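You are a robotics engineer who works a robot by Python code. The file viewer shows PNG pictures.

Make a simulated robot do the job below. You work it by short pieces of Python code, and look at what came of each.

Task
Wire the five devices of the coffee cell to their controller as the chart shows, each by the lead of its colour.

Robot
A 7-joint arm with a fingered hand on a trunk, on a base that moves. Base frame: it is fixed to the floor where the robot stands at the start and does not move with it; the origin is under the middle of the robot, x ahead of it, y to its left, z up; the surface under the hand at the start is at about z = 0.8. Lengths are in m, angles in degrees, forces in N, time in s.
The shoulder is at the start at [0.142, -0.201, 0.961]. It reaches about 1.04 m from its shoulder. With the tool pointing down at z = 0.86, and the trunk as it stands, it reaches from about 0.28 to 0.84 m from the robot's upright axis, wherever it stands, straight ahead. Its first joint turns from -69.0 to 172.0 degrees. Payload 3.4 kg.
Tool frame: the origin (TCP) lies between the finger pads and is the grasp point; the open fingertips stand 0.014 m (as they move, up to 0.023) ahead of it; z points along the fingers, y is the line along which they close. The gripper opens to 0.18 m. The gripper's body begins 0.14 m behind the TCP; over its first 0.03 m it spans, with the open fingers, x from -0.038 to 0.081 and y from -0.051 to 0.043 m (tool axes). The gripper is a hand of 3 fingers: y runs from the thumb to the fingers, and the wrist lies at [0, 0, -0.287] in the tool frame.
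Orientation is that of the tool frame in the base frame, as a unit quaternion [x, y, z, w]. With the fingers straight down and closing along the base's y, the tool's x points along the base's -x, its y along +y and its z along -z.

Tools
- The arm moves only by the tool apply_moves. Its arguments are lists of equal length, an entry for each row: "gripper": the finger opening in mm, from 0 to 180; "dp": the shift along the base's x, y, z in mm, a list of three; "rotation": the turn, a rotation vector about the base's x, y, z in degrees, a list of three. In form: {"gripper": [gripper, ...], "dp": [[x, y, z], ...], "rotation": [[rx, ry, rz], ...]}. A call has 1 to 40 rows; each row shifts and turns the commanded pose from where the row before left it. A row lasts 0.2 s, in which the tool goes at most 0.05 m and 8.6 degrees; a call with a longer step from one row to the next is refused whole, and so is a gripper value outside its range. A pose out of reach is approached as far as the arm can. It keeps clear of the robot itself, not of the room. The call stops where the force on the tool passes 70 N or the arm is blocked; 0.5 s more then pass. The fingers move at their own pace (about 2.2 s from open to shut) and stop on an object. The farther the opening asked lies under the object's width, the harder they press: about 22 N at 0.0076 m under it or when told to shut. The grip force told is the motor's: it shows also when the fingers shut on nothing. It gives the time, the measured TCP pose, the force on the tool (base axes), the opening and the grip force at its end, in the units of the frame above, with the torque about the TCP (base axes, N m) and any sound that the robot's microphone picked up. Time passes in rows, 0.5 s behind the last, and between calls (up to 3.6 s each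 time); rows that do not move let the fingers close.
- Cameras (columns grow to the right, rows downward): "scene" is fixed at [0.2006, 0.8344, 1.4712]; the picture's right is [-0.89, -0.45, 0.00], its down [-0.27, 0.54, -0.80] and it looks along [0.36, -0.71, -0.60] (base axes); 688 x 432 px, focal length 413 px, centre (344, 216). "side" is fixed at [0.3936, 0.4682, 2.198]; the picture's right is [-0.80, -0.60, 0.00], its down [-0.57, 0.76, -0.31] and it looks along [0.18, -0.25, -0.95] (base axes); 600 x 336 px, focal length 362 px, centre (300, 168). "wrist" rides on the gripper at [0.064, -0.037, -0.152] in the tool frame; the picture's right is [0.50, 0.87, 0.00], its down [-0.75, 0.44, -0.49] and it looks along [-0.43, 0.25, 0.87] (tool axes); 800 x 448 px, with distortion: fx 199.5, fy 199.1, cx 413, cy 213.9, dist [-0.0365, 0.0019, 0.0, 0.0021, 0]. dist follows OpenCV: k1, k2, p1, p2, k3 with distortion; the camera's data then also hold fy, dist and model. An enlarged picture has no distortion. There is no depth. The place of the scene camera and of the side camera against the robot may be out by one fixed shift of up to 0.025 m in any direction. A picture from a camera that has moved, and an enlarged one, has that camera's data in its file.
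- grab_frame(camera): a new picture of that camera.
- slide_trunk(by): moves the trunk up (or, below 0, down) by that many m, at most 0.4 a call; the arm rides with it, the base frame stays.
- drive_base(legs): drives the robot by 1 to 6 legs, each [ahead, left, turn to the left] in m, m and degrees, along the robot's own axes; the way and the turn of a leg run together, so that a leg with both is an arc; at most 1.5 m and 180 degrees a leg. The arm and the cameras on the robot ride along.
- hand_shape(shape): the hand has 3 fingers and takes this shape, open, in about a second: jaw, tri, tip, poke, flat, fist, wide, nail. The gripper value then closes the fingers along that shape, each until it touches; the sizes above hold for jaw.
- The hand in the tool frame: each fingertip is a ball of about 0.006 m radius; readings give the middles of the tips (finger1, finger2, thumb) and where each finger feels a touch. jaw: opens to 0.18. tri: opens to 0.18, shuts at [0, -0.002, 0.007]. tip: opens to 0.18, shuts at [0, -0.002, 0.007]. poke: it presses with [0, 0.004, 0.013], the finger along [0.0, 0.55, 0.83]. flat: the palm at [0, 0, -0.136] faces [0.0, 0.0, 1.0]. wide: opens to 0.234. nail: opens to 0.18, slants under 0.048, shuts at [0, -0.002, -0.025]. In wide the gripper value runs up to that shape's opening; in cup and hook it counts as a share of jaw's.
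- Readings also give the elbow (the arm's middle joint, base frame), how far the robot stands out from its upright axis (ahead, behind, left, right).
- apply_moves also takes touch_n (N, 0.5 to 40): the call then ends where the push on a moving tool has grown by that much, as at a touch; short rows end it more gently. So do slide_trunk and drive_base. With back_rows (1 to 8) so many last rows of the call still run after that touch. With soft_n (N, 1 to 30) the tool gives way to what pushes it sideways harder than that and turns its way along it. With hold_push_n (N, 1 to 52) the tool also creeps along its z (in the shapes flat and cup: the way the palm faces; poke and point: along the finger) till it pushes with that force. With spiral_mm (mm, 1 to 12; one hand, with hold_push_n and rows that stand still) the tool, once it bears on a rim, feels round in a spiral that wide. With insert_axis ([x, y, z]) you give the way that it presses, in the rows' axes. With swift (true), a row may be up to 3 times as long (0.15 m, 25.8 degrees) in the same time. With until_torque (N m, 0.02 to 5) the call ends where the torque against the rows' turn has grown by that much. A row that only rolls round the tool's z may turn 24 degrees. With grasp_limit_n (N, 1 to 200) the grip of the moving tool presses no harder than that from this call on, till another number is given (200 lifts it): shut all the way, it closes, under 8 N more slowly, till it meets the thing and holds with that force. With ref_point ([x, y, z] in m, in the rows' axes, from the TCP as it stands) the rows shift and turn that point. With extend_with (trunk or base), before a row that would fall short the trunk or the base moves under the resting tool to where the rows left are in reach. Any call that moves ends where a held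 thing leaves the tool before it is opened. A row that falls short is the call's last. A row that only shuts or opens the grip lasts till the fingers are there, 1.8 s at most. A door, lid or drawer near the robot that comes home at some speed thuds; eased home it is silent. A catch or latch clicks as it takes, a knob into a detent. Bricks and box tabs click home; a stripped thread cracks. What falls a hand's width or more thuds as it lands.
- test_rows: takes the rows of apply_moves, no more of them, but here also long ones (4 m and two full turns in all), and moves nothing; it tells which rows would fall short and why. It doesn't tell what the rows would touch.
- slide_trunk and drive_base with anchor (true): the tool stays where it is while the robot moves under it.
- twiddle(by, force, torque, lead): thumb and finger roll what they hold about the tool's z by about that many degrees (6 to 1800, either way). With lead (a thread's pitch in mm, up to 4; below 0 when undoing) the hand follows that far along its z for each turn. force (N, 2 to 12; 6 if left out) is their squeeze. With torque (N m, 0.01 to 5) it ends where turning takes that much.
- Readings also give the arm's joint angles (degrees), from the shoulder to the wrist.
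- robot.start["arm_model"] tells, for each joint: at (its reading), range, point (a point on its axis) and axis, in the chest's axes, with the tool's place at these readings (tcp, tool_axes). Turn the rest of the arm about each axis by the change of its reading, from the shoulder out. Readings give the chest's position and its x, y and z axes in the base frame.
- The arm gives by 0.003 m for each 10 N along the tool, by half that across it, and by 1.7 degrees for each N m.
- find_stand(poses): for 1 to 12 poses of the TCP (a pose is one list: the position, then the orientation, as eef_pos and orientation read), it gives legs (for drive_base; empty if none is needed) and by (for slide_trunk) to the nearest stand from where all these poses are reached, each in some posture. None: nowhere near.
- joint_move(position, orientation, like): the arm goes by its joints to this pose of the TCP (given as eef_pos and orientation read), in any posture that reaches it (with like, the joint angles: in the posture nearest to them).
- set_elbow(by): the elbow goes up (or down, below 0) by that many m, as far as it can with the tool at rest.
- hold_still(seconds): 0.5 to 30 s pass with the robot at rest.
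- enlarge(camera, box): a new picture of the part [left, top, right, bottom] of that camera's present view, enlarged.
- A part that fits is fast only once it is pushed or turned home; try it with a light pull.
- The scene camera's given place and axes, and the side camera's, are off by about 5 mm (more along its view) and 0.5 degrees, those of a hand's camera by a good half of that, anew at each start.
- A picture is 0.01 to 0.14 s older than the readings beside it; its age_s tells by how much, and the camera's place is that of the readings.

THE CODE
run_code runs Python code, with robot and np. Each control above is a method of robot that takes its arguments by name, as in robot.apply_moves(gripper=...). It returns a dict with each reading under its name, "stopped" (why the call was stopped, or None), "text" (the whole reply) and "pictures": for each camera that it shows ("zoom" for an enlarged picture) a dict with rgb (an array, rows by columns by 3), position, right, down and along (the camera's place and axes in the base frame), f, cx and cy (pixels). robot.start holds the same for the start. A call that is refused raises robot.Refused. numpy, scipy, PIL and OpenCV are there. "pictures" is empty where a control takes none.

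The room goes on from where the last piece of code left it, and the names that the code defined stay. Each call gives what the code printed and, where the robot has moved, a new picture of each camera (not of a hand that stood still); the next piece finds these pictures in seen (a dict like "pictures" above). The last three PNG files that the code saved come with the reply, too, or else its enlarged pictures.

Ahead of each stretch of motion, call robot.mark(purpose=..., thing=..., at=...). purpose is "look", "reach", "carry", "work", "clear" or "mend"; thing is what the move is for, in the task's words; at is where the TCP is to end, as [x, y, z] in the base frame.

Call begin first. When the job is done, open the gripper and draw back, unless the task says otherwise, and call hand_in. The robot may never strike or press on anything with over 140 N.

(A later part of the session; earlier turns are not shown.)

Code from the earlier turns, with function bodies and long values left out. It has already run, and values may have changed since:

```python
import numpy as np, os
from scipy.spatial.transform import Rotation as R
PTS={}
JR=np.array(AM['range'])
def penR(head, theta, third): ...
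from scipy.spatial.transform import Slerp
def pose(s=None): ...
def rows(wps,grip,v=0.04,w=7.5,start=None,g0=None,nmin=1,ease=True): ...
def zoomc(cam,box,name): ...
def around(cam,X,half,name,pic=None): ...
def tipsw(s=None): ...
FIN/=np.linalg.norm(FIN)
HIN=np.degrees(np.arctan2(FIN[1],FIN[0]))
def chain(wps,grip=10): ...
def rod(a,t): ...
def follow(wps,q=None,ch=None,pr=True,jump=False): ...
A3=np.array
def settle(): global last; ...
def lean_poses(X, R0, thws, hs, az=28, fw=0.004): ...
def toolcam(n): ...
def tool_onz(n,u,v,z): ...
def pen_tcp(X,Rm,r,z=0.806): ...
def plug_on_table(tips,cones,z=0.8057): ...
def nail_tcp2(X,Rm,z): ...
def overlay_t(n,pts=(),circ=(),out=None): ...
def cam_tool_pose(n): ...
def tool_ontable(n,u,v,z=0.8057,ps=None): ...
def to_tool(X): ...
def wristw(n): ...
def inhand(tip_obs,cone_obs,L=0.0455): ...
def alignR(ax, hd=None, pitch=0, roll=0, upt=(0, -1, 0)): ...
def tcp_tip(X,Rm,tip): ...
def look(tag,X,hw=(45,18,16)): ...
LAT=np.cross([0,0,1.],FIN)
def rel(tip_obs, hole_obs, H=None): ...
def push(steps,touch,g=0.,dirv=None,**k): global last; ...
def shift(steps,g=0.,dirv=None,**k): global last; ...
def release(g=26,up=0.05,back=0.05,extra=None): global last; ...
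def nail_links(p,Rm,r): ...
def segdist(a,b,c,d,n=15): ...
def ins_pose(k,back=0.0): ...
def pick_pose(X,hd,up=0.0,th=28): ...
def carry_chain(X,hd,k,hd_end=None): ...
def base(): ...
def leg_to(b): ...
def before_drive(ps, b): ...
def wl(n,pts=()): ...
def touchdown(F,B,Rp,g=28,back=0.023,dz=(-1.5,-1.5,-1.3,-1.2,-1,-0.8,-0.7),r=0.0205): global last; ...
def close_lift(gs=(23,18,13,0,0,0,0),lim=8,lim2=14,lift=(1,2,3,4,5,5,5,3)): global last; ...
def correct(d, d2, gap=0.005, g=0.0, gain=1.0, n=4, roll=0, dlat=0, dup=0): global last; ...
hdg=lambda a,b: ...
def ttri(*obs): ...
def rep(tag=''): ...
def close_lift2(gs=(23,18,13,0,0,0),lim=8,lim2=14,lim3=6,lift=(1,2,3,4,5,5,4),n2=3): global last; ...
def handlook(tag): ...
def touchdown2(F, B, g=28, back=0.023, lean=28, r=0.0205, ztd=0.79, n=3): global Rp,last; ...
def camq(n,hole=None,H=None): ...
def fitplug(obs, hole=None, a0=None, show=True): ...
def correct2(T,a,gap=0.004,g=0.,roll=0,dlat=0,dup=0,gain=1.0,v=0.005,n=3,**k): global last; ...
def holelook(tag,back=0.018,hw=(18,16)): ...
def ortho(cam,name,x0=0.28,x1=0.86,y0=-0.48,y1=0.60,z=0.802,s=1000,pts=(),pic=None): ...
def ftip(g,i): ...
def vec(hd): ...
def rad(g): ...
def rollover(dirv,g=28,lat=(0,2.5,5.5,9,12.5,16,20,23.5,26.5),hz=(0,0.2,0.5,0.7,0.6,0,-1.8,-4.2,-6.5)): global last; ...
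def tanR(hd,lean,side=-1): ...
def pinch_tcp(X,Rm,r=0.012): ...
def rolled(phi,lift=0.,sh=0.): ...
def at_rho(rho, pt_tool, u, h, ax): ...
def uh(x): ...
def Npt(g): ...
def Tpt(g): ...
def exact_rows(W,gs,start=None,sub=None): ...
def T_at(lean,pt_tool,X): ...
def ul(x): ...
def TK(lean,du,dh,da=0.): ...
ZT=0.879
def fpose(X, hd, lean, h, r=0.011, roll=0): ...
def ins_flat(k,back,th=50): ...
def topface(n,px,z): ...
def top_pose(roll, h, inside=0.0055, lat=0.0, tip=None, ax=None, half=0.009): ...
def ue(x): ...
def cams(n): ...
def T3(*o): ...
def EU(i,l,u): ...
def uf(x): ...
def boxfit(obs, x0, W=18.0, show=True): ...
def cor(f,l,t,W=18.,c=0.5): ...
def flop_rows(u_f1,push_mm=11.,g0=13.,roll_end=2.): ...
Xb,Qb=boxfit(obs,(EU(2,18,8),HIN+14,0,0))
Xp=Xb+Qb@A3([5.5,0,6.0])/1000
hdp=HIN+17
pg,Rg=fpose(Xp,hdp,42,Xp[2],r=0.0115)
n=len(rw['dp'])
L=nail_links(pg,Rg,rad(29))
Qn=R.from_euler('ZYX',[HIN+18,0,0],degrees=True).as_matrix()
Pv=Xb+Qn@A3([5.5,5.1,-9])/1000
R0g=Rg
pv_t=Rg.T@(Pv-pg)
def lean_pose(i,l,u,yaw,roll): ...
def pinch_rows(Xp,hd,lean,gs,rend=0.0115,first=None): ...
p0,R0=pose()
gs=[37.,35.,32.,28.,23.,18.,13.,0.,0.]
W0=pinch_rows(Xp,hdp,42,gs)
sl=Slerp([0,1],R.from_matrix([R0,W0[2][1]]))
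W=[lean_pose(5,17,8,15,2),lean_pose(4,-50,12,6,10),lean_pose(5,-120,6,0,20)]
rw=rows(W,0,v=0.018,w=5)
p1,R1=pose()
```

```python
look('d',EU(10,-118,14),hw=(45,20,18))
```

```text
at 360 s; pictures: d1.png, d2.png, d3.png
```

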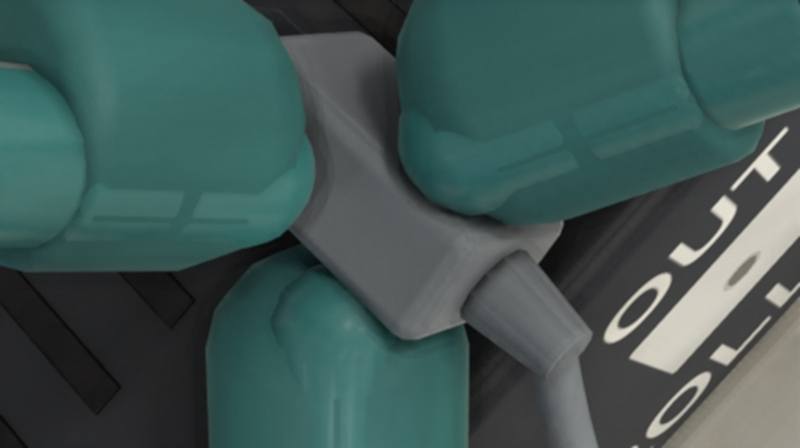

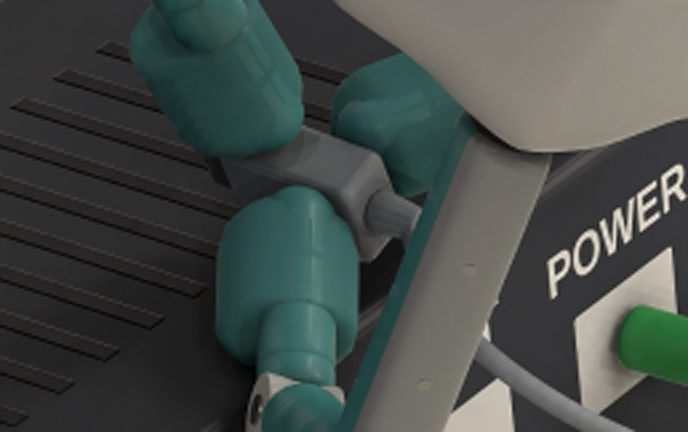

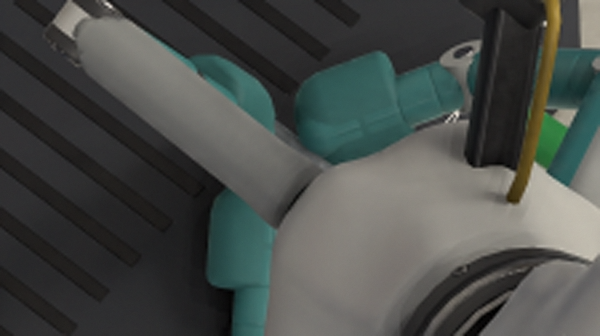

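```python
obs=[('d1',408,338,cor(0,1,1)),('d1',463,228,cor(0,-1,1)),('d1',563,224,cor(0,-1,-1)),('d1',365,33,cor(1,-1,-1)),('d1',567,352,(-7,0,0)),
('d2',376,155,cor(0,-1,1)),('d2',345,190,cor(0,1,1)),('d2',368,262,cor(0,1,-1))]
Xb2,Qb2=boxfit(obs,(EU(0,-120,15),HIN,0,-20))
p0,R0=pose()
for t in tipsw(): print((Qb2.T@(t-Xb2)*1000).round(1))
print('model',[(Qb2.T@(x-Xb2)*1000).round(1) for x in nail_links(p0,R0,rad(13))[:,0]])
print('expected rear',uf(p0+R0@(Rg.T@(Xb-pg))))
print('pivot L',uf(Xb2+Qb2@A3([5.5,5.1,-9])/1000))
```

```text
rear [-1.7, -120.4, 21.2] [0.7971 0.0446 0.9002] yaw -0.6 pitch 2.6 roll -16.8 rms 0.54 cam shifts [ 2.3  3.9 -3. ]
[ 7.2 -7.8  2.4]
[ 7.1 14.3  1.5]
[19.2  3.8 14.3]
model [array([ 7. , -8.3,  0.6]), array([ 6.9, 13.5, -0.4]), array([21.5,  3.3, 12. ])]
expected rear [0.2, -120.2, 15.6]
pivot L [4.3, -118.2, 11.3]
at 360 s; pictures: none, as the robot has not moved
```

```python
pv_t=Rg.T@(Xb+Qn@A3([5.5,-5.1,-9])/1000-pg)
W=[lean_pose(5,-105,9,-2,9),lean_pose(5,-60,9,-6,-8),lean_pose(5,-20,5,-9,-22),lean_pose(5,-16,2.5,-9,-23)]
for a,b in W:
    L=nail_links(a,b,rad(13)); print([uf(L[i,0]) for i in range(3)],uf(L[0,1]),uf(L[1,1]))
rw=rows(W,0,v=0.016,w=5.5); print(len(rw['dp']),robot.test_rows(**rw)['text'][:60])
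robot.mark(purpose="carry",thing="grey lead's plug, laid flat on the controller's top for a new grip",at=[float(x) for x in W[-1][0]])
last=robot.apply_moves(**rw); rep('over')
p1,R1=pose(); print('pivot',uf(p1+R1@pv_t),[uf(t) for t in tipsw()])
last=robot.apply_moves(gripper=[0.]*3,dp=[[0,0,-1.]]*3,rotation=[[0,0,0]]*3,touch_n=1.8); rep('down')
p1,R1=pose(); print('pivot',uf(p1+R1@pv_t),[uf(t) for t in tipsw()])
```

```text
[[4.3, -108.0, 24.3], [5.4, -86.6, 20.9], [18.9, -96.1, 35.1]] [-17.6, -137.4, 25.5] [-13.4, -56.2, 12.6]
[[3.6, -67.3, 22.8], [6.3, -45.9, 25.8], [18.6, -60.1, 36.7]] [-20.2, -94.1, 15.1] [-10.2, -13.2, 26.5]
[[2.8, -30.3, 16.6], [6.3, -10.5, 24.7], [17.6, -27.4, 32.2]] [-22.0, -53.2, 2.1] [-8.6, 22.0, 32.9]
[[2.7, -26.5, 13.9], [6.2, -6.8, 22.4], [17.5, -23.9, 29.6]] [-22.0, -49.1, -1.1] [-8.7, 25.5, 31.1]
11 every row is in reach
fingertips at the last pose, as now be
over None [0.8272, 0.1485, 0.8846] [0.0, -0.1, -0.6] ['clock: 364.7', 'opening: 0.0163', 'grasp_force: 6.2', 'fingertips: [[0.0105, 0.005, -0.0262], [-0.0116, 0.0048, -0.0264], [-0.0004, -0.0122, -0.0282]]', 'touch: [[0.0062, 0.0056, -0.0212], [-0.0059, 0.0061, -0.0217], -]']
pivot [2.7, -16.6, 3.3] [[0.5, -27.4, 16.5], [4.1, -7.4, 25.3], [12.8, -24.4, 32.7]]
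down None [0.8291, 0.1478, 0.881] [0.4, 0.5, 0.3] ['clock: 365.9', 'opening: 0.0163', 'grasp_force: 6.3', 'fingertips: [[0.0105, 0.005, -0.0262], [-0.0116, 0.0048, -0.0264], [-0.0004, -0.0122, -0.0282]]', 'touch: [[0.0063, 0.0062, -0.0218], [-0.0059, 0.0056, -0.0223], -]']
pivot [4.7, -17.2, -0.3] [[2.5, -28.0, 12.9], [6.0, -8.0, 21.7], [14.7, -25.0, 29.1]]
at 366 s; pictures: scene, wrist, side
```

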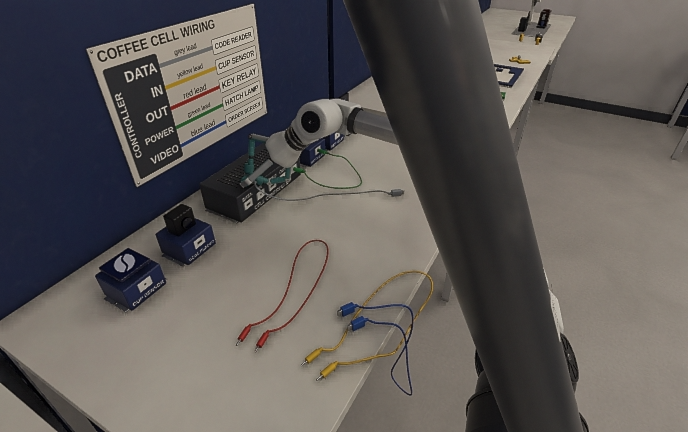

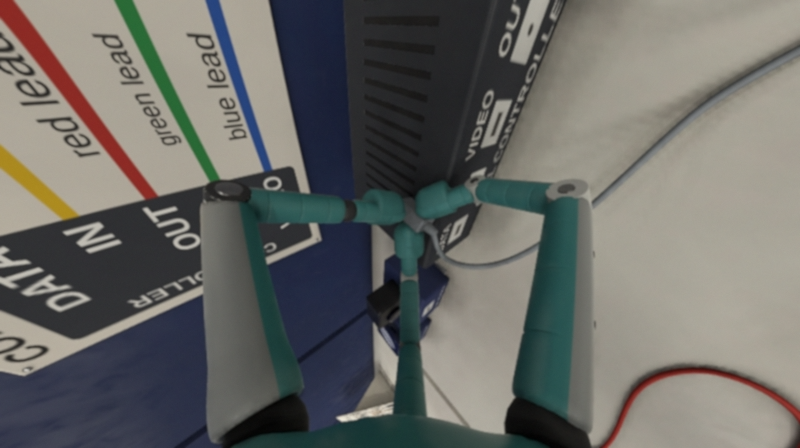

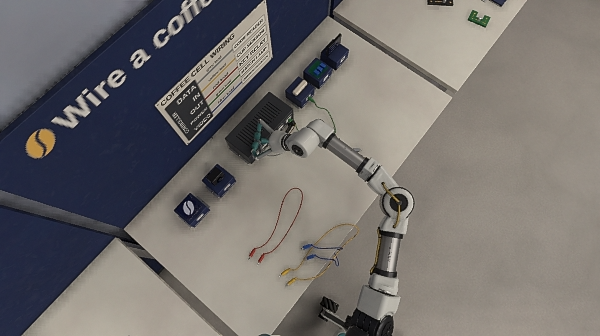

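```python
look('d',EU(8,-20,8),hw=(50,22,18))
```

```text
at 369 s; pictures: d1.png, d2.png, d3.png
```

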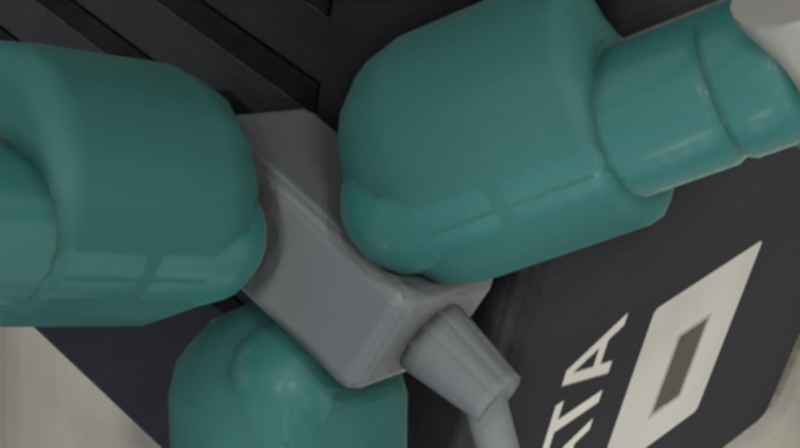

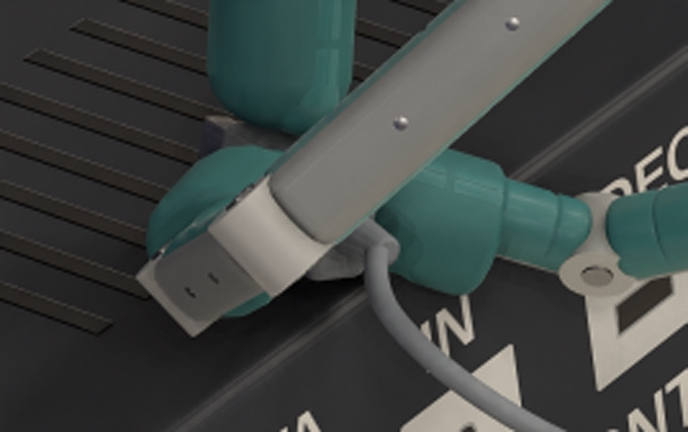

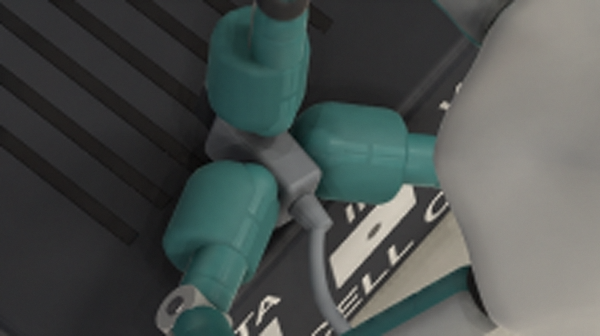

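```python
def flop_rows(s,u_f,push_mm=11.,g0=14.,roll_end=1.,pr=True):
    # s=+1: plug goes over to the left (right finger leads it); -1: to the right
    k=0 if s>0 else 1
    p0,R0=pose(); rl=np.degrees(np.arcsin(R0[2,0])); ax=np.cross(R0[:,0],[0,0,1.]); ax/=np.linalg.norm(ax); ax*=np.sign(ax@FIN); lf=np.cross([0,0,1.],ax)
    fw=p0+R0@ftip(g0,k); u0=uf(fw)[2]
    gs=[g0+4*j for j in range(1,7)]; gs+=[gs[-1]]
    lat=A3([0.14,0.3,0.48,0.66,0.84,0.96,1])*push_mm; fz=[0.55,1,1,1,1,1,1]; fu=[0.3,0.55,0.72,0.85,0.94,1,1]
    W=[]
    for g,l,a,b in zip(gs,lat,fz,fu):
        Rr=R.from_rotvec(ax*np.radians((rl-s*roll_end)*b)).as_matrix()@R0
        W.append((fw+s*lf*l/1000+A3([0,0,(u_f-u0)*a/1000])-Rr@ftip(g,k),Rr))
        L=nail_links(W[-1][0],Rr,rad(g))
        if pr: print(g,[uf(L[i,0]) for i in range(3)],'joints',uf(L[0,1]),uf(L[1,1]))
    return exact_rows(W,gs),W
p0,R0=pose(); L=nail_links(p0,R0,rad(14)); print('now',[uf(L[i,0]) for i in range(3)],uf(L[0,1]))
rw,W=flop_rows(-1,19.5)
last=robot.apply_moves(**rw,touch_n=5); rep('laid'); print([uf(t) for t in tipsw()])
```

```text
now [[2.1, -28.0, 10.8], [5.8, -7.4, 19.6], [17.5, -25.2, 27.3]] [-22.6, -50.7, -4.0]
18.0 [[1.1, -33.9, 12.3], [5.5, -8.8, 19.7], [19.4, -28.5, 30.7]] joints [-23.9, -58.1, 0.6] [-9.4, 24.3, 24.8]
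22.0 [[0.0, -39.9, 14.1], [5.2, -10.5, 19.8], [21.3, -31.8, 34.1]] joints [-25.1, -65.0, 5.1] [-9.6, 22.9, 22.1]
26.0 [[-1.0, -45.8, 15.6], [4.8, -12.5, 19.8], [23.2, -35.4, 37.2]] joints [-26.3, -71.5, 8.5] [-9.9, 21.1, 20.1]
30.0 [[-2.0, -51.3, 17.0], [4.5, -14.4, 19.8], [24.9, -38.7, 40.0]] joints [-27.3, -77.3, 11.3] [-10.3, 19.1, 18.6]
34.0 [[-2.9, -56.4, 18.2], [4.2, -16.4, 19.8], [26.4, -41.9, 42.4]] joints [-28.2, -82.6, 13.5] [-10.6, 17.1, 17.6]
38.0 [[-3.7, -60.8, 19.0], [3.9, -17.6, 19.8], [27.9, -44.6, 44.7]] joints [-29.0, -87.0, 15.1] [-10.9, 15.8, 16.9]
38.0 [[-3.8, -61.2, 19.0], [3.9, -18.1, 19.8], [27.9, -45.0, 44.7]] joints [-29.1, -87.5, 15.1] [-10.9, 15.4, 16.9]
laid None [0.8275, 0.1202, 0.8895] [0.2, -0.2, -0.2] ['clock: 373.3', 'opening: 0.0374', 'grasp_force: 0.0', 'fingertips: [[0.0217, 0.0125, -0.0242], [-0.022, 0.0134, -0.0252], [-0.0001, -0.025, -0.0246]]']
[[-3.2, -60.8, 19.8], [3.0, -17.6, 20.8], [27.7, -44.6, 45.5]]
at 373 s; pictures: scene, wrist, side
```

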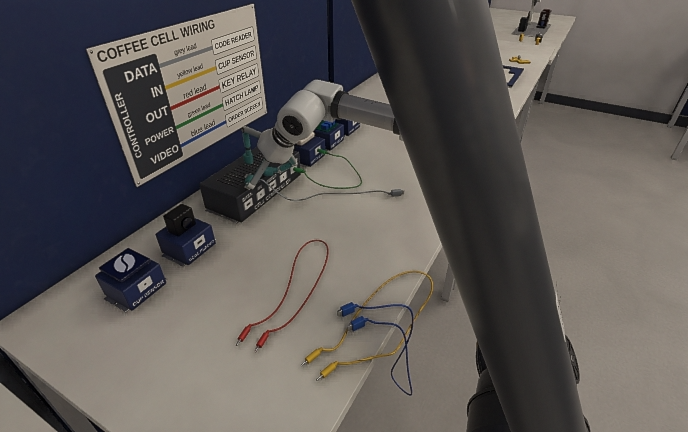

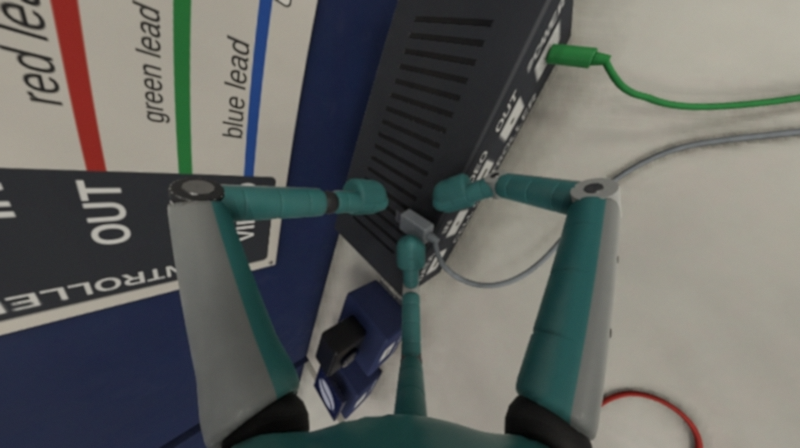

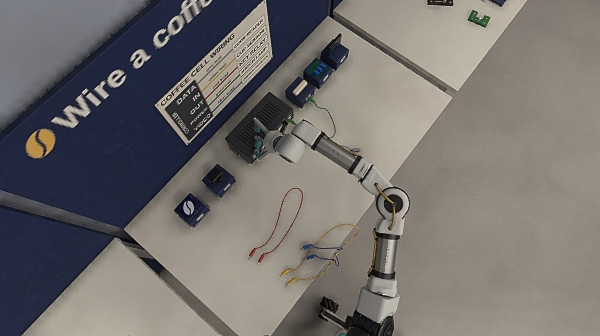

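```python
look('d',EU(10,-30,5),hw=(60,24,20))
```

```text
at 373 s; pictures: d1.png, d2.png, d3.png
```

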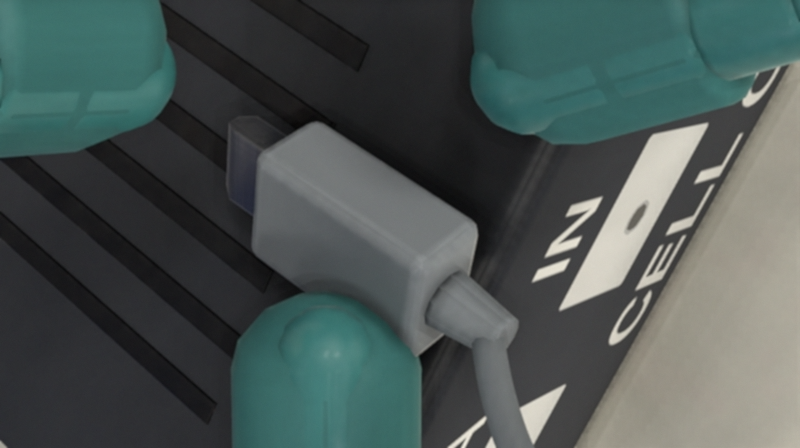

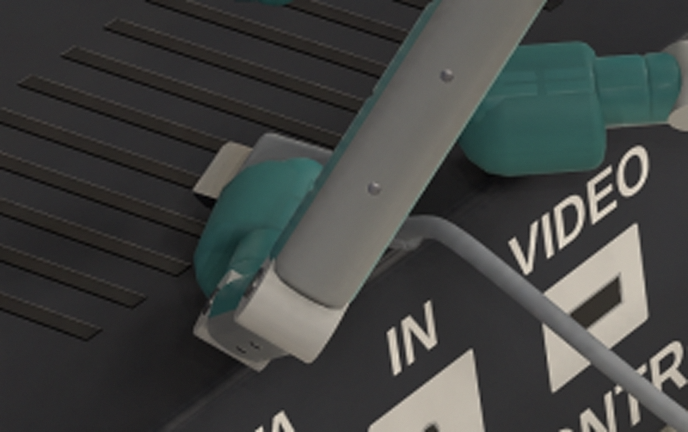

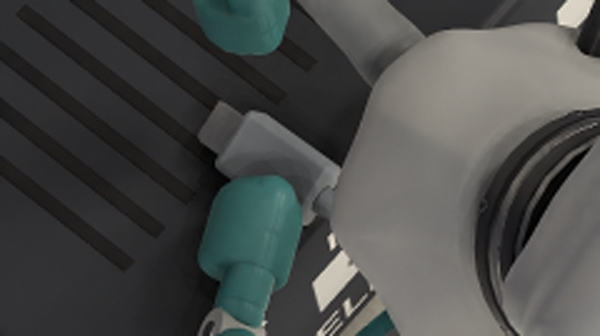

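```python
obs=[('d1',253,250,cor(1,1,-1)),('d1',262,155,cor(1,1,1)),('d1',317,122,cor(1,-1,1)),('d1',417,263,cor(0,1,1)),('d1',477,224,cor(0,-1,1)),('d1',415,355,cor(0,1,-1)),
('d2',268,134,cor(1,1,1)),('d2',193,192,(36.3,2.2,-6)),('d2',226,143,(36.3,2.2,6)),
('d3',254,113,cor(1,1,1)),('d3',217,163,cor(1,1,-1)),('d3',335,168,cor(0,1,1)),('d3',303,218,cor(0,1,-1)),('d3',198,138,(36.3,2.2,-6)),('d3',221,102,(36.3,2.2,6))]
Xb,Qb=boxfit(obs,(EU(0,-30,5),HIN,0,90))
print([uf(t) for t in tipsw()])
print('edge by wrist',uf(tool_ontable('d1',545,150,ZT-0.001)),uf(tool_ontable('d1',425,400,ZT-0.001)))
c=T3(('d1',500,333),('d2',418,232)); 
```

```text
rear [-0.4, -28.6, 9.0] [0.8022 0.1362 0.888 ] yaw 3.5 pitch 0.7 roll 66.5 rms 0.43 cam shifts [ 1.2  1.9 -1.   0.7  1.9 -0.2]
[[-3.2, -60.8, 19.8], [3.0, -17.6, 20.8], [27.7, -44.6, 45.5]]
edge by wrist [-0.2, -47.9, -1.0] [-0.8, -8.7, -1.0]
[-8.6, -27.9, 8.1] [0.6, 0.6]
at 373 s; pictures: none, as the robot has not moved
```

```python
def fl_pose(i,l,u_left,yaw,lean,roll,g):
    # middle of the two finger tips at (i,l); the left tip at height u_left; roll>0: left side lower
    r=rad(g); u=u_left+0.866*r*1000*np.sin(np.radians(roll)); X=EU(i,l,u)
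    return fpose(X,HIN+yaw,lean,X[2],r=r,roll=-roll)
W=[fl_pose(1,-33,19,-2,45,3,38),fl_pose(2,-29.8,14,2,48,8,34),fl_pose(2.3,-29.5,10.5,3,49,10,30)]
gs=[38.,34.,30.]
for (a,b),g in zip(W,gs):
    L=nail_links(a,b,rad(g)); print([uf(L[i,0]) for i in range(3)],uf(L[0,1]),uf(L[1,1]))
rw=exact_rows(W,gs,sub=[2,2,2]); print(len(rw['dp']))
robot.mark(purpose="reach",thing="grey lead's plug, across its width",at=[float(x) for x in W[-1][0]])
last=robot.apply_moves(**rw,touch_n=2); rep('beside'); print([uf(t) for t in tipsw()])
```

```text
[[0.2, -54.9, 21.3], [1.8, -11.1, 19.0], [27.9, -32.5, 46.9]] [-21.0, -84.7, 18.3] [-17.3, 19.6, 12.8]
[[2.7, -49.9, 19.7], [1.3, -9.7, 14.0], [25.4, -25.3, 42.8]] [-16.1, -81.4, 18.3] [-19.6, 18.9, 4.2]
[[3.3, -48.0, 17.0], [1.3, -11.0, 10.5], [23.4, -24.1, 38.0]] [-14.9, -79.9, 16.4] [-19.9, 16.7, -0.7]
6
beside None [0.8314, 0.1349, 0.8849] [0.4, 0.1, 0.6] ['clock: 375.2', 'opening: 0.0299', 'grasp_force: 0.0', 'fingertips: [[0.0191, 0.0112, -0.0245], [-0.0173, 0.0103, -0.025], [-0.0003, -0.0208, -0.0247]]', 'touch: [-, [-0.0231, 0.0183, -0.02], -]']
[[4.1, -47.6, 16.8], [2.4, -11.7, 11.6], [23.8, -23.3, 37.3]]
at 375 s; pictures: scene, wrist, side
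```

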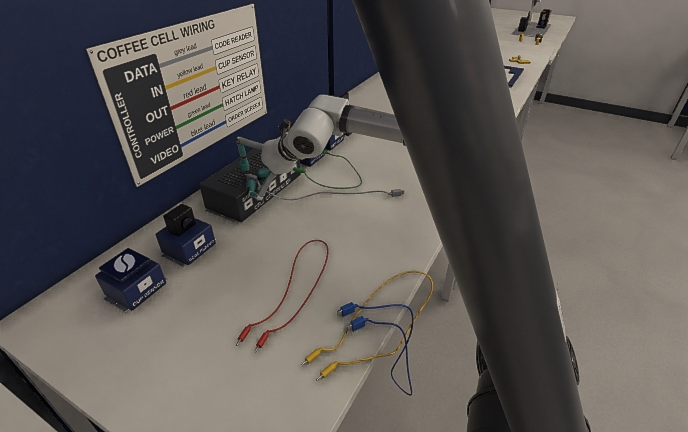

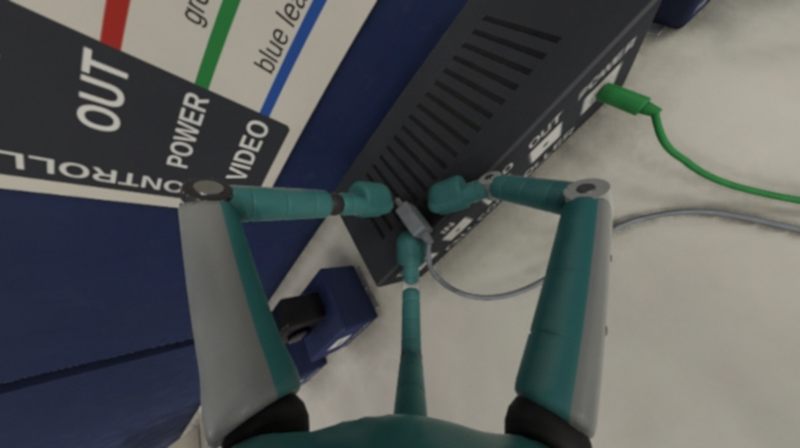

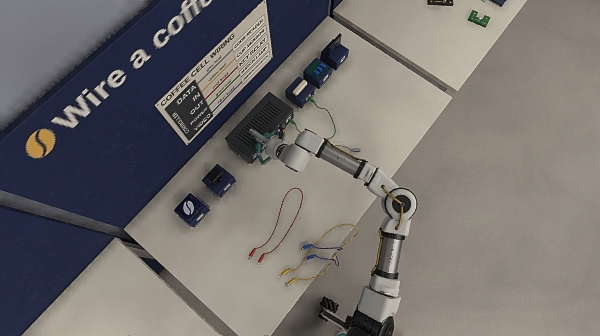

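```python
look('d',EU(10,-30,7),hw=(50,22,18))
```

```text
at 376 s; pictures: d1.png, d2.png, d3.png
```

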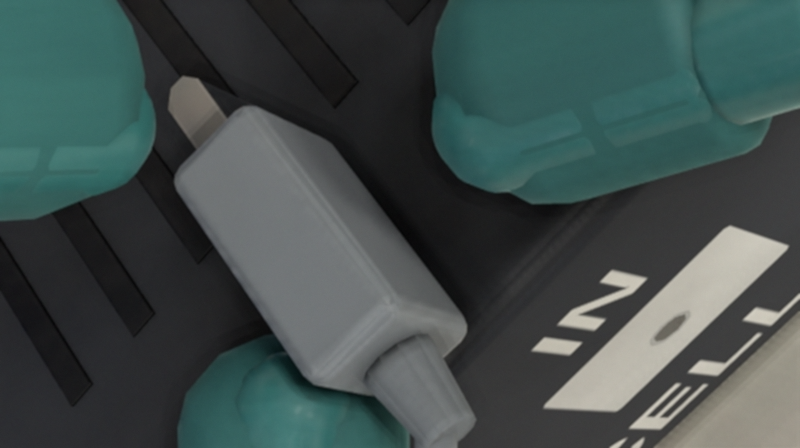

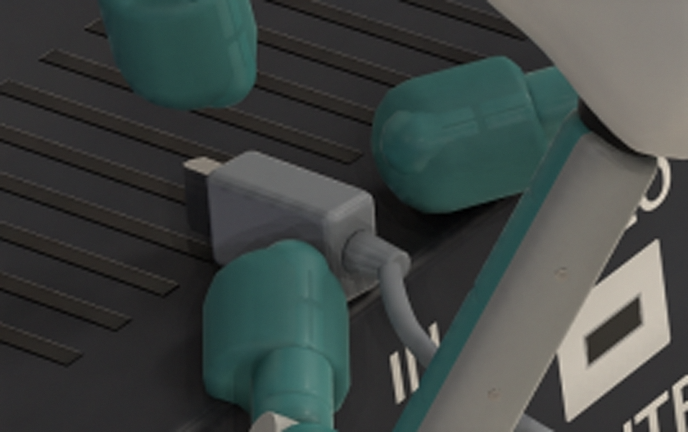

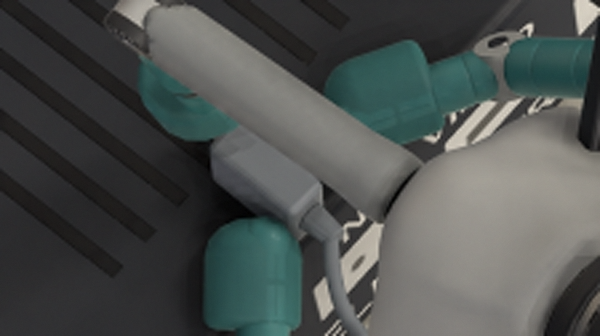

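```python
def sideR(theta,p,hd=None,s=1):
    hd=HIN if hd is None else hd
    R1=R.from_rotvec(vec(hd)[0]*np.radians(-90*s)).as_matrix()@penR(hd,theta,'thumb')
    z=R1[:,2]; ax=np.cross([0,0,1.],z); ax/=np.linalg.norm(ax)
    return R.from_rotvec(ax*np.radians(p)).as_matrix()@R1
print(sideR(65,12).round(2))
FL=A3([0,0.006,0.007])
def side_pose(k,theta,p,back=0.0,up=0.): Rr=sideR(theta,p); return PTS[k]-FIN*(0.021+back)+A3([0,0,up])-Rr@FL,Rr
def tip_pick(X,hd,theta): Rr=penR(hd,theta,'thumb'); return X-Rr@FL,Rr
print(JR)
for th in (50,65,75):
    print('theta',th)
    a=tip_pick(EU(6,-20,12),HIN,th); b=(a[0]+A3([-0.06,0.05,0.03]),R.from_rotvec(FIN*np.radians(-40)).as_matrix()@a[1])
    W=[(a[0]+A3([-0.03,0,0.06]),a[1]),a,b,side_pose('CODE',th,13,0.04,0.02),side_pose('CODE',th,13)]
    o=follow(W); print(np.round(o[-1][3],3))
    print(robot.test_rows(**chain(W,20))['text'][:300])
```

```text
[[ 0.18 -0.46  0.87]
 [-0.1  -0.89 -0.45]
 [ 0.98  0.   -0.21]]
[[ -66.  170.]
 [ -23.  147.]
 [-147.  147.]
 [   2.  144.]
 [-164.  164.]
 [-115.  115.]
 [-172.  172.]]
theta 50
[  5. 103.  36.  82. -89.  57.  12.] err 0.0 margin 41 elbow [0.22 0.07 1.05] wrist [0.56 0.15 1.14]
[ -4. 105.  34.  81. -87.  47.  12.] err 0.0 margin 42 elbow [0.24 0.08 1.05] wrist [0.59 0.15 1.08]
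[   5.  117.   28.  107. -123.   68.   32.] err 0.0 margin 30 elbow [0.25 0.11 1.13] wrist [0.53 0.32 1.07]
[ -34.  146.   52.  109. -138.  104.   29.] err 0.0 margin 1 elbow [0.43 0.28 1.12] wrist [0.54 0.56 0.93]
[ -40.  145.   56.  102. -143.  101.   26.] err 0.0 margin 2 elbow [0.44 0.28 1.09] wrist [0.58 0.56 0.91]
[[0.102 0.505 0.96 ]
 [0.113 0.431 0.96 ]
 [0.206 0.378 1.001]
 [0.443 0.277 1.087]
 [0.517 0.364 1.054]
 [0.581 0.555 0.905]
 [0.621 0.519 0.893]]
every row is in reach
fingertips at the last pose, as now bent (base frame): [[0.765, 0.371, 0.864], [0.759, 0.378, 0.827], [0.783, 0.398, 0.845]]
theta 65
[  12.   89.   35.   95. -107.   49.   18.] err 0.0 margin 47 elbow [0.19 0.05 0.96] wrist [0.51 0.16 1.08]
[   6.   93.   28.   92. -108.   37.   23.] err 0.0 margin 50 elbow [0.2  0.06 0.99] wrist [0.54 0.16 1.02]
[  11.   97.   28.  117. -140.   64.   26.] err 0.0 margin 24 elbow [0.21 0.06 1.01] wrist [0.49 0.28 1.02]
[ -25.  138.   44.  121. -146.   91.   29.] err 0.0 margin 9 elbow [0.39 0.23 1.14] wrist [0.5  0.5  0.93]
[ -31.  138.   47.  114. -150.   88.   26.] err 0.0 margin 9 elbow [0.41 0.23 1.11] wrist [0.54 0.49 0.91]
[[0.102 0.505 0.96 ]
 [0.113 0.431 0.96 ]
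 [0.194 0.365 1.008]
 [0.406 0.23  1.11 ]
 [0.476 0.315 1.069]
 [0.537 0.495 0.905]
 [0.585 0.47  0.893]]
every row is in reach
fingertips at the last pose, as now bent (base frame): [[0.762, 0.365, 0.864], [0.755, 0.37, 0.827], [0.773, 0.395, 0.845]]
theta 75
[  13.   79.   36.  101. -118.   44.   20.] err 0.0 margin 43 elbow [0.18 0.06 0.9 ] wrist [0.5  0.16 1.03]
[  13.   83.   24.   97. -123.   32.   28.] err 0.0 margin 41 elbow [0.19 0.05 0.92] wrist [0.53 0.16 0.97]
[   9.   81.   34.  120. -147.   56.   14.] err 0.0 margin 17 elbow [0.18 0.05 0.91] wrist [0.47 0.25 0.99]
[ -19.  132.   37.  127. -153.   80.   27.] err 0.0 margin 8 elbow [0.35 0.19 1.14] wrist [0.48 0.45 0.93]
[ -25.  133.   40.  120. -156.   77.   26.] err 0.0 margin 8 elbow [0.37 0.2  1.12] wrist [0.52 0.45 0.91]
[[0.102 0.505 0.96 ]
 [0.113 0.431 0.96 ]
 [0.184 0.356 1.011]
 [0.375 0.198 1.121]
 [0.447 0.279 1.076]
 [0.517 0.449 0.905]
 [0.569 0.433 0.893]]
every row is in reach
fingertips at the last pose, as now bent (base frame): [[0.761, 0.36, 0.864], [0.753, 0.364, 0.827], [0.766, 0.392, 0.845]]
at 376 s; pictures: scene, wrist, side
```

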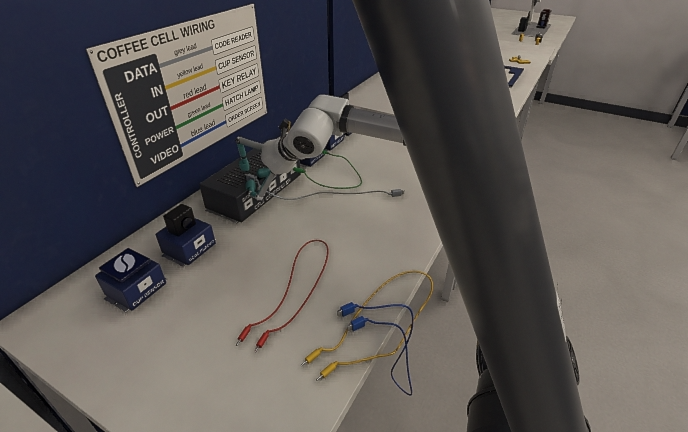

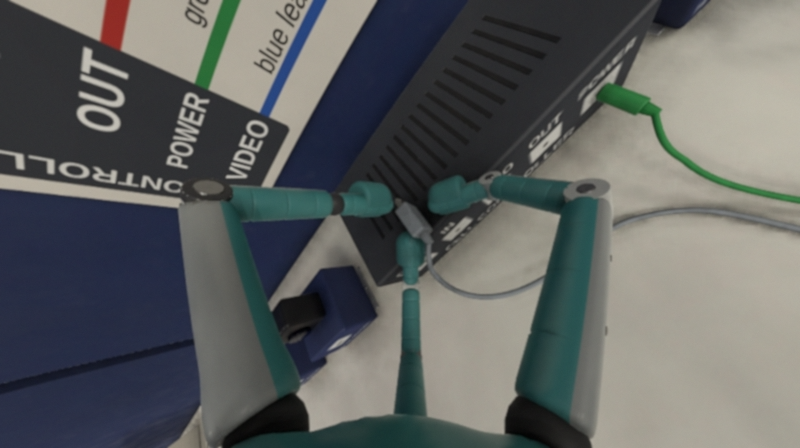

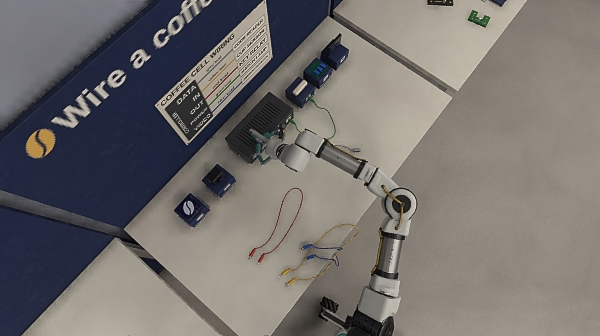

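```python
obs=[('d1',176,182,cor(1,1,1)),('d1',248,108,cor(1,-1,1)),('d1',328,141,cor(1,-1,-1)),('d1',316,385,cor(0,1,1)),('d1',388,302,cor(0,-1,1)),('d1',467,328,cor(0,-1,-1)),
('d2',248,153,cor(1,-1,1)),('d2',209,179,cor(1,1,1)),('d2',213,260,cor(1,1,-1)),('d2',371,193,cor(0,-1,1)),('d2',332,219,cor(0,1,1)),('d2',345,298,cor(0,1,-1)),
('d3',212,158,cor(1,1,1)),('d3',318,182,cor(0,-1,1)),('d3',292,211,cor(0,1,1)),('d3',303,238,cor(0,1,-1))]
Xb,Qb=boxfit(obs,(EU(0,-20,8),HIN,0,0))
p0,R0=pose()
R1=penR(HIN,62,'thumb'); p1=EU(-35,-20,58)
W=[(p0+A3([-0.004,0,0.022]),R0),(p1,R1)]
rw=rows(W,34,v=0.018,w=6); print(len(rw['dp']),robot.test_rows(**rw)['text'][:60])
robot.mark(purpose="mend",thing="grey lead's plug: change to a fingertip pinch",at=[float(x) for x in p1])
last=robot.apply_moves(**rw); rep('up')
```

```text
rear [-0.2, -23.6, 10.1] [0.8025 0.1412 0.8891] yaw 1.0 pitch -0.2 roll 1.6 rms 0.53 cam shifts [ 1.1  2.  -1.1  0.2  2.6 -0.8]
8 every row is in reach
fingertips at the last pose, as now be
up None [0.7661, 0.1466, 0.9363] [0.6, -0.6, -0.9] ['clock: 377.8', 'opening: 0.0343', 'grasp_force: 0.1', 'fingertips: [[0.02, 0.0131, -0.0242], [-0.0203, 0.012, -0.023], [0.0, -0.0233, -0.0248]]']
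at 378 s; pictures: scene, wrist, side
```

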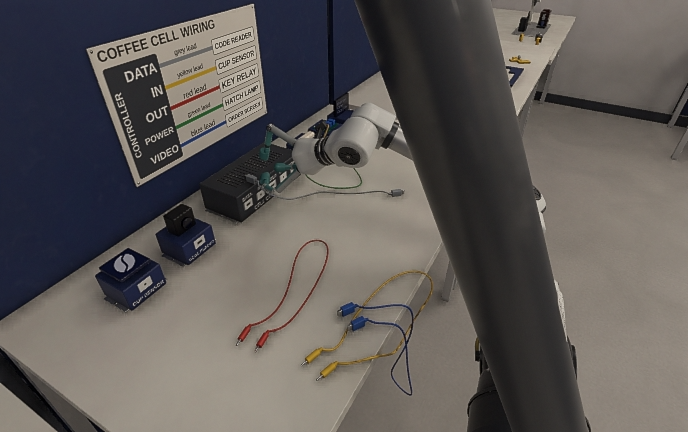

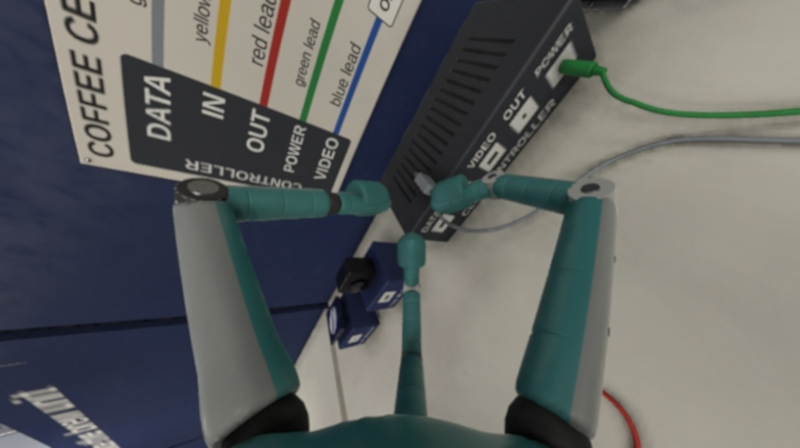

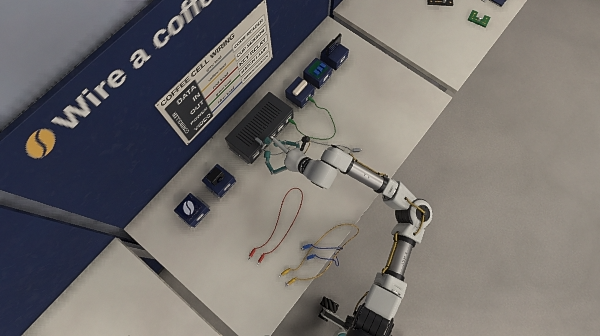

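```python
last=robot.hand_shape(shape='tip'); rep('tip')
robot.mark(purpose="reach",thing="grey lead's plug, by its wide faces",at=[float(x) for x in EU(-18,-23,38)])
last=robot.apply_moves(gripper=[90.,40.,24.,24.],dp=[[0,0,0],[4,-1,-4],[8,-2,-10],[5,-1,-6]],rotation=[[0,0,0]]*4,grasp_limit_n=200); rep('narrow')
```

```text
tip None [0.7659, 0.1467, 0.9365] [-0.4, 0.1, -0.8] ['clock: 378.7', 'opening: 0.1767', 'grasp_force: 0.1', 'fingertips: [[0.081, 0.0484, 0.0081], [-0.0831, 0.0482, 0.0072], [-0.0001, -0.0925, 0.008]]']
narrow None [0.7824, 0.1423, 0.9164] [0.6, 0.5, -0.2] ['clock: 381.6', 'opening: 0.0244', 'grasp_force: 0.1', 'fingertips: [[0.0093, 0.0051, 0.0041], [-0.0085, 0.0048, 0.0049], [0.0006, -0.0122, 0.005]]']
at 382 s; pictures: scene, wrist, side
```

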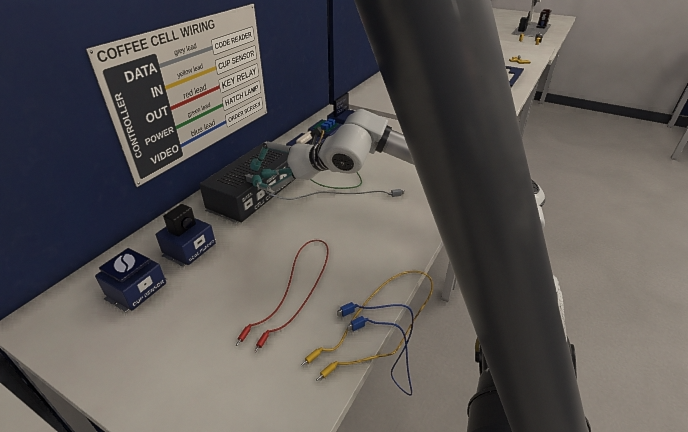

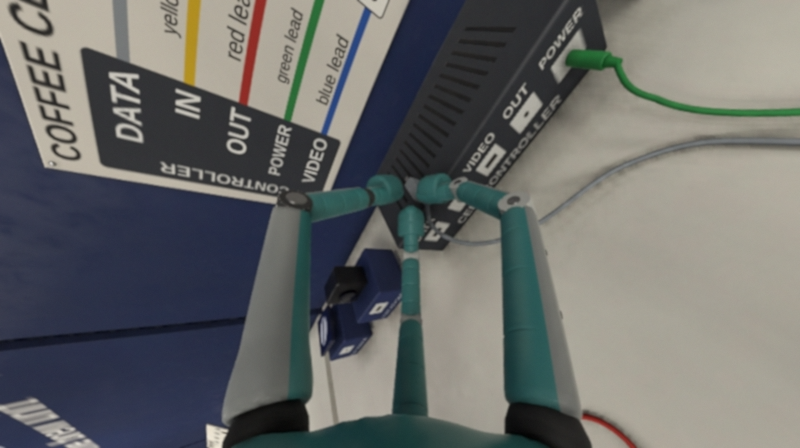

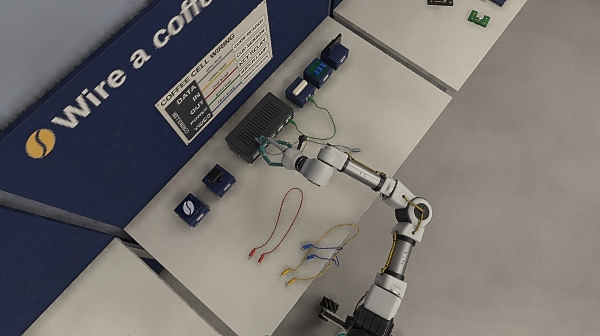

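```python
p0,R0=pose()
X=p0+R0@A3([0,0,-0.06])
zoomc('wrist',[150,100,680,400],'f1'); around('scene',X,55,'f2'); around('side',X,45,'f3')
print(last['fingertips'],last['stands out'])
```

```text
[[0.0093, 0.0051, 0.0041], [-0.0085, 0.0048, 0.0049], [0.0006, -0.0122, 0.005]] [0.787, 0.26, 0.26, 0.666]
at 382 s; pictures: f1.png, f2.png, f3.png
```

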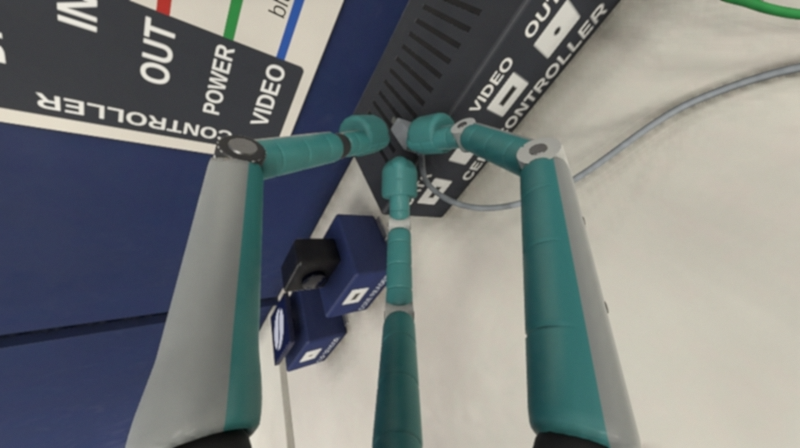

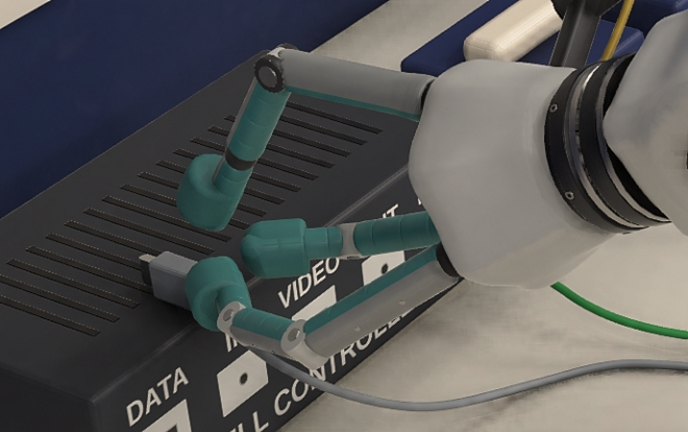

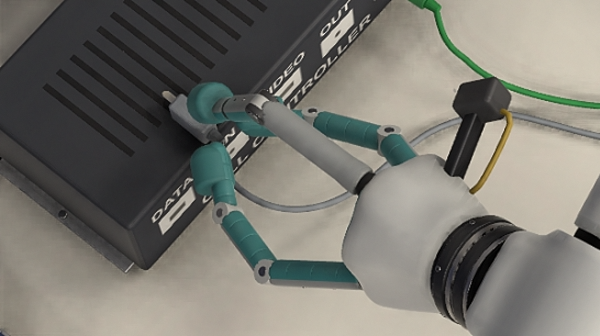

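```python
print('f2 j1'); ttri(('f1',399,223),('f2',229,316),('f3',222,211))
print('f2 j2'); ttri(('f1',399,312),('f2',292,333),('f3',263,271))
print('f1 j1'); ttri(('f1',462,128),('f2',347,238),('f3',310,115))
print('f1 j2'); ttri(('f1',540,150),('f3',390,130))
print('th j2'); ttri(('f1',240,150),('f2',272,72),('f3',258,102))
zoomc('wrist',[360,155,460,230],'g1'); overlay_t('g1',[],[(t,.006) for t in last['fingertips']])
around('scene',p0,20,'g2'); around('side',p0,18,'g3')
```

```text
f2 j1
tool [-38.9  19.  -15.6] radial 43.3 [2.2, 2.7, 1.7] world [0.7616 0.1823 0.9068]
f2 j2
tool [-54.6  27.  -64.6] radial 60.9 [3.7, 3.8, 1.6] world [0.7154 0.2001 0.9227]
f1 j1
tool [ 36.5  19.3 -14.9] radial 41.3 [1.2, 1.0, 1.4] world [0.7586 0.1069 0.9062]
f1 j2
tool [ 54.9  26.9 -65.4] radial 61.1 [0.1, 0.1] world [0.7095 0.0908 0.923 ]
th j2
tool [ -0.9 -64.1 -63.3] radial 64.1 [2.7, 2.3, 0.7] world [0.7564 0.1444 1.0026]
at 382 s; pictures: g1.png, g2.png, g3.png
```

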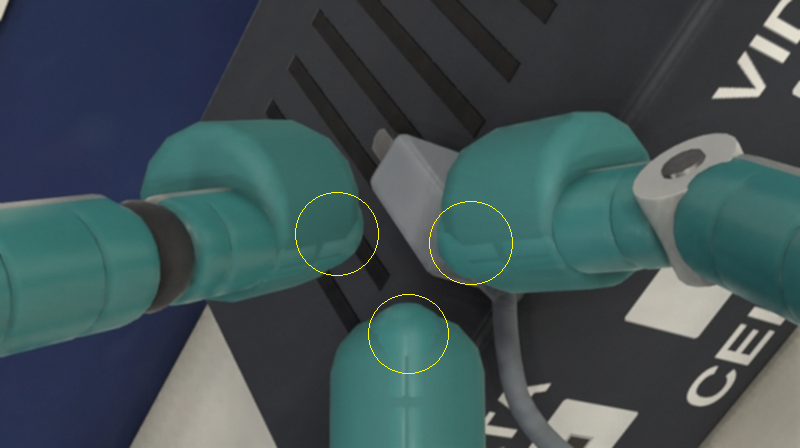

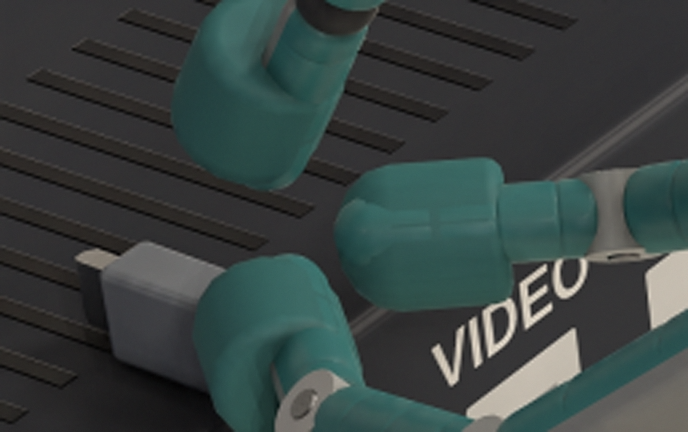

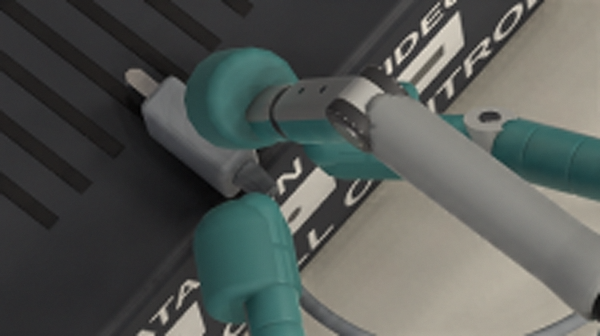

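```python
def tip_pose(X,hd,lean,tilt,r=0.0122):
    Rr=penR(hd+tilt,lean,'thumb'); return X-Rr@A3([0,0.5*r,0.005]),Rr
def tip_links(p,Rm,r):
    out=[]
    for a in np.radians([30,150,270]):
        e=A3([np.cos(a),np.sin(a),0]); out.append([p+Rm@(e*rr+[0,0,zz]) for rr,zz in [(r,0.005),(r+0.030,-0.015),(0.061+0.5*(r-0.011),-0.065)]])
    return np.array(out)
Xp=EU(7,-23.5,12)
a,b=tip_pose(Xp+A3([0,0,0.003]),HIN+1,62,17,r=0.018)
print([[uf(x) for x in f] for f in tip_links(a,b,0.018)])
p0,R0=pose()
rw=rows([(a+A3([-0.008,0,0.009]),b),(a,b)],39,v=0.007,w=6); print(len(rw['dp']))
robot.mark(purpose="reach",thing="grey lead's plug, by its wide faces",at=[float(x) for x in a])
last=robot.apply_moves(**rw,touch_n=2.5); rep('around'); print([uf(t) for t in tipsw()])
```

```text
[[[11.8, -38.3, 15.0], [-3.6, -70.7, 11.1], [-44.9, -99.1, 27.3]], [[2.2, -8.7, 15.0], [-29.3, 8.4, 11.1], [-79.4, 7.2, 27.3]], [[19.1, -19.6, 38.8], [15.7, -20.7, 74.7], [-19.0, -31.9, 112.8]]]
7
around None [0.8109, 0.1407, 0.9035] [0.6, 0.2, -0.3] ['clock: 384.3', 'opening: 0.0386', 'grasp_force: 0.1', 'fingertips: [[0.0225, 0.0132, 0.0067], [-0.024, 0.0123, 0.0064], [0.0003, -0.0255, 0.0083]]']
[[14.9, -45.3, 9.7], [0.6, -1.1, 10.6], [26.7, -18.1, 43.1]]
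at 384 s; pictures: scene, wrist, side
```

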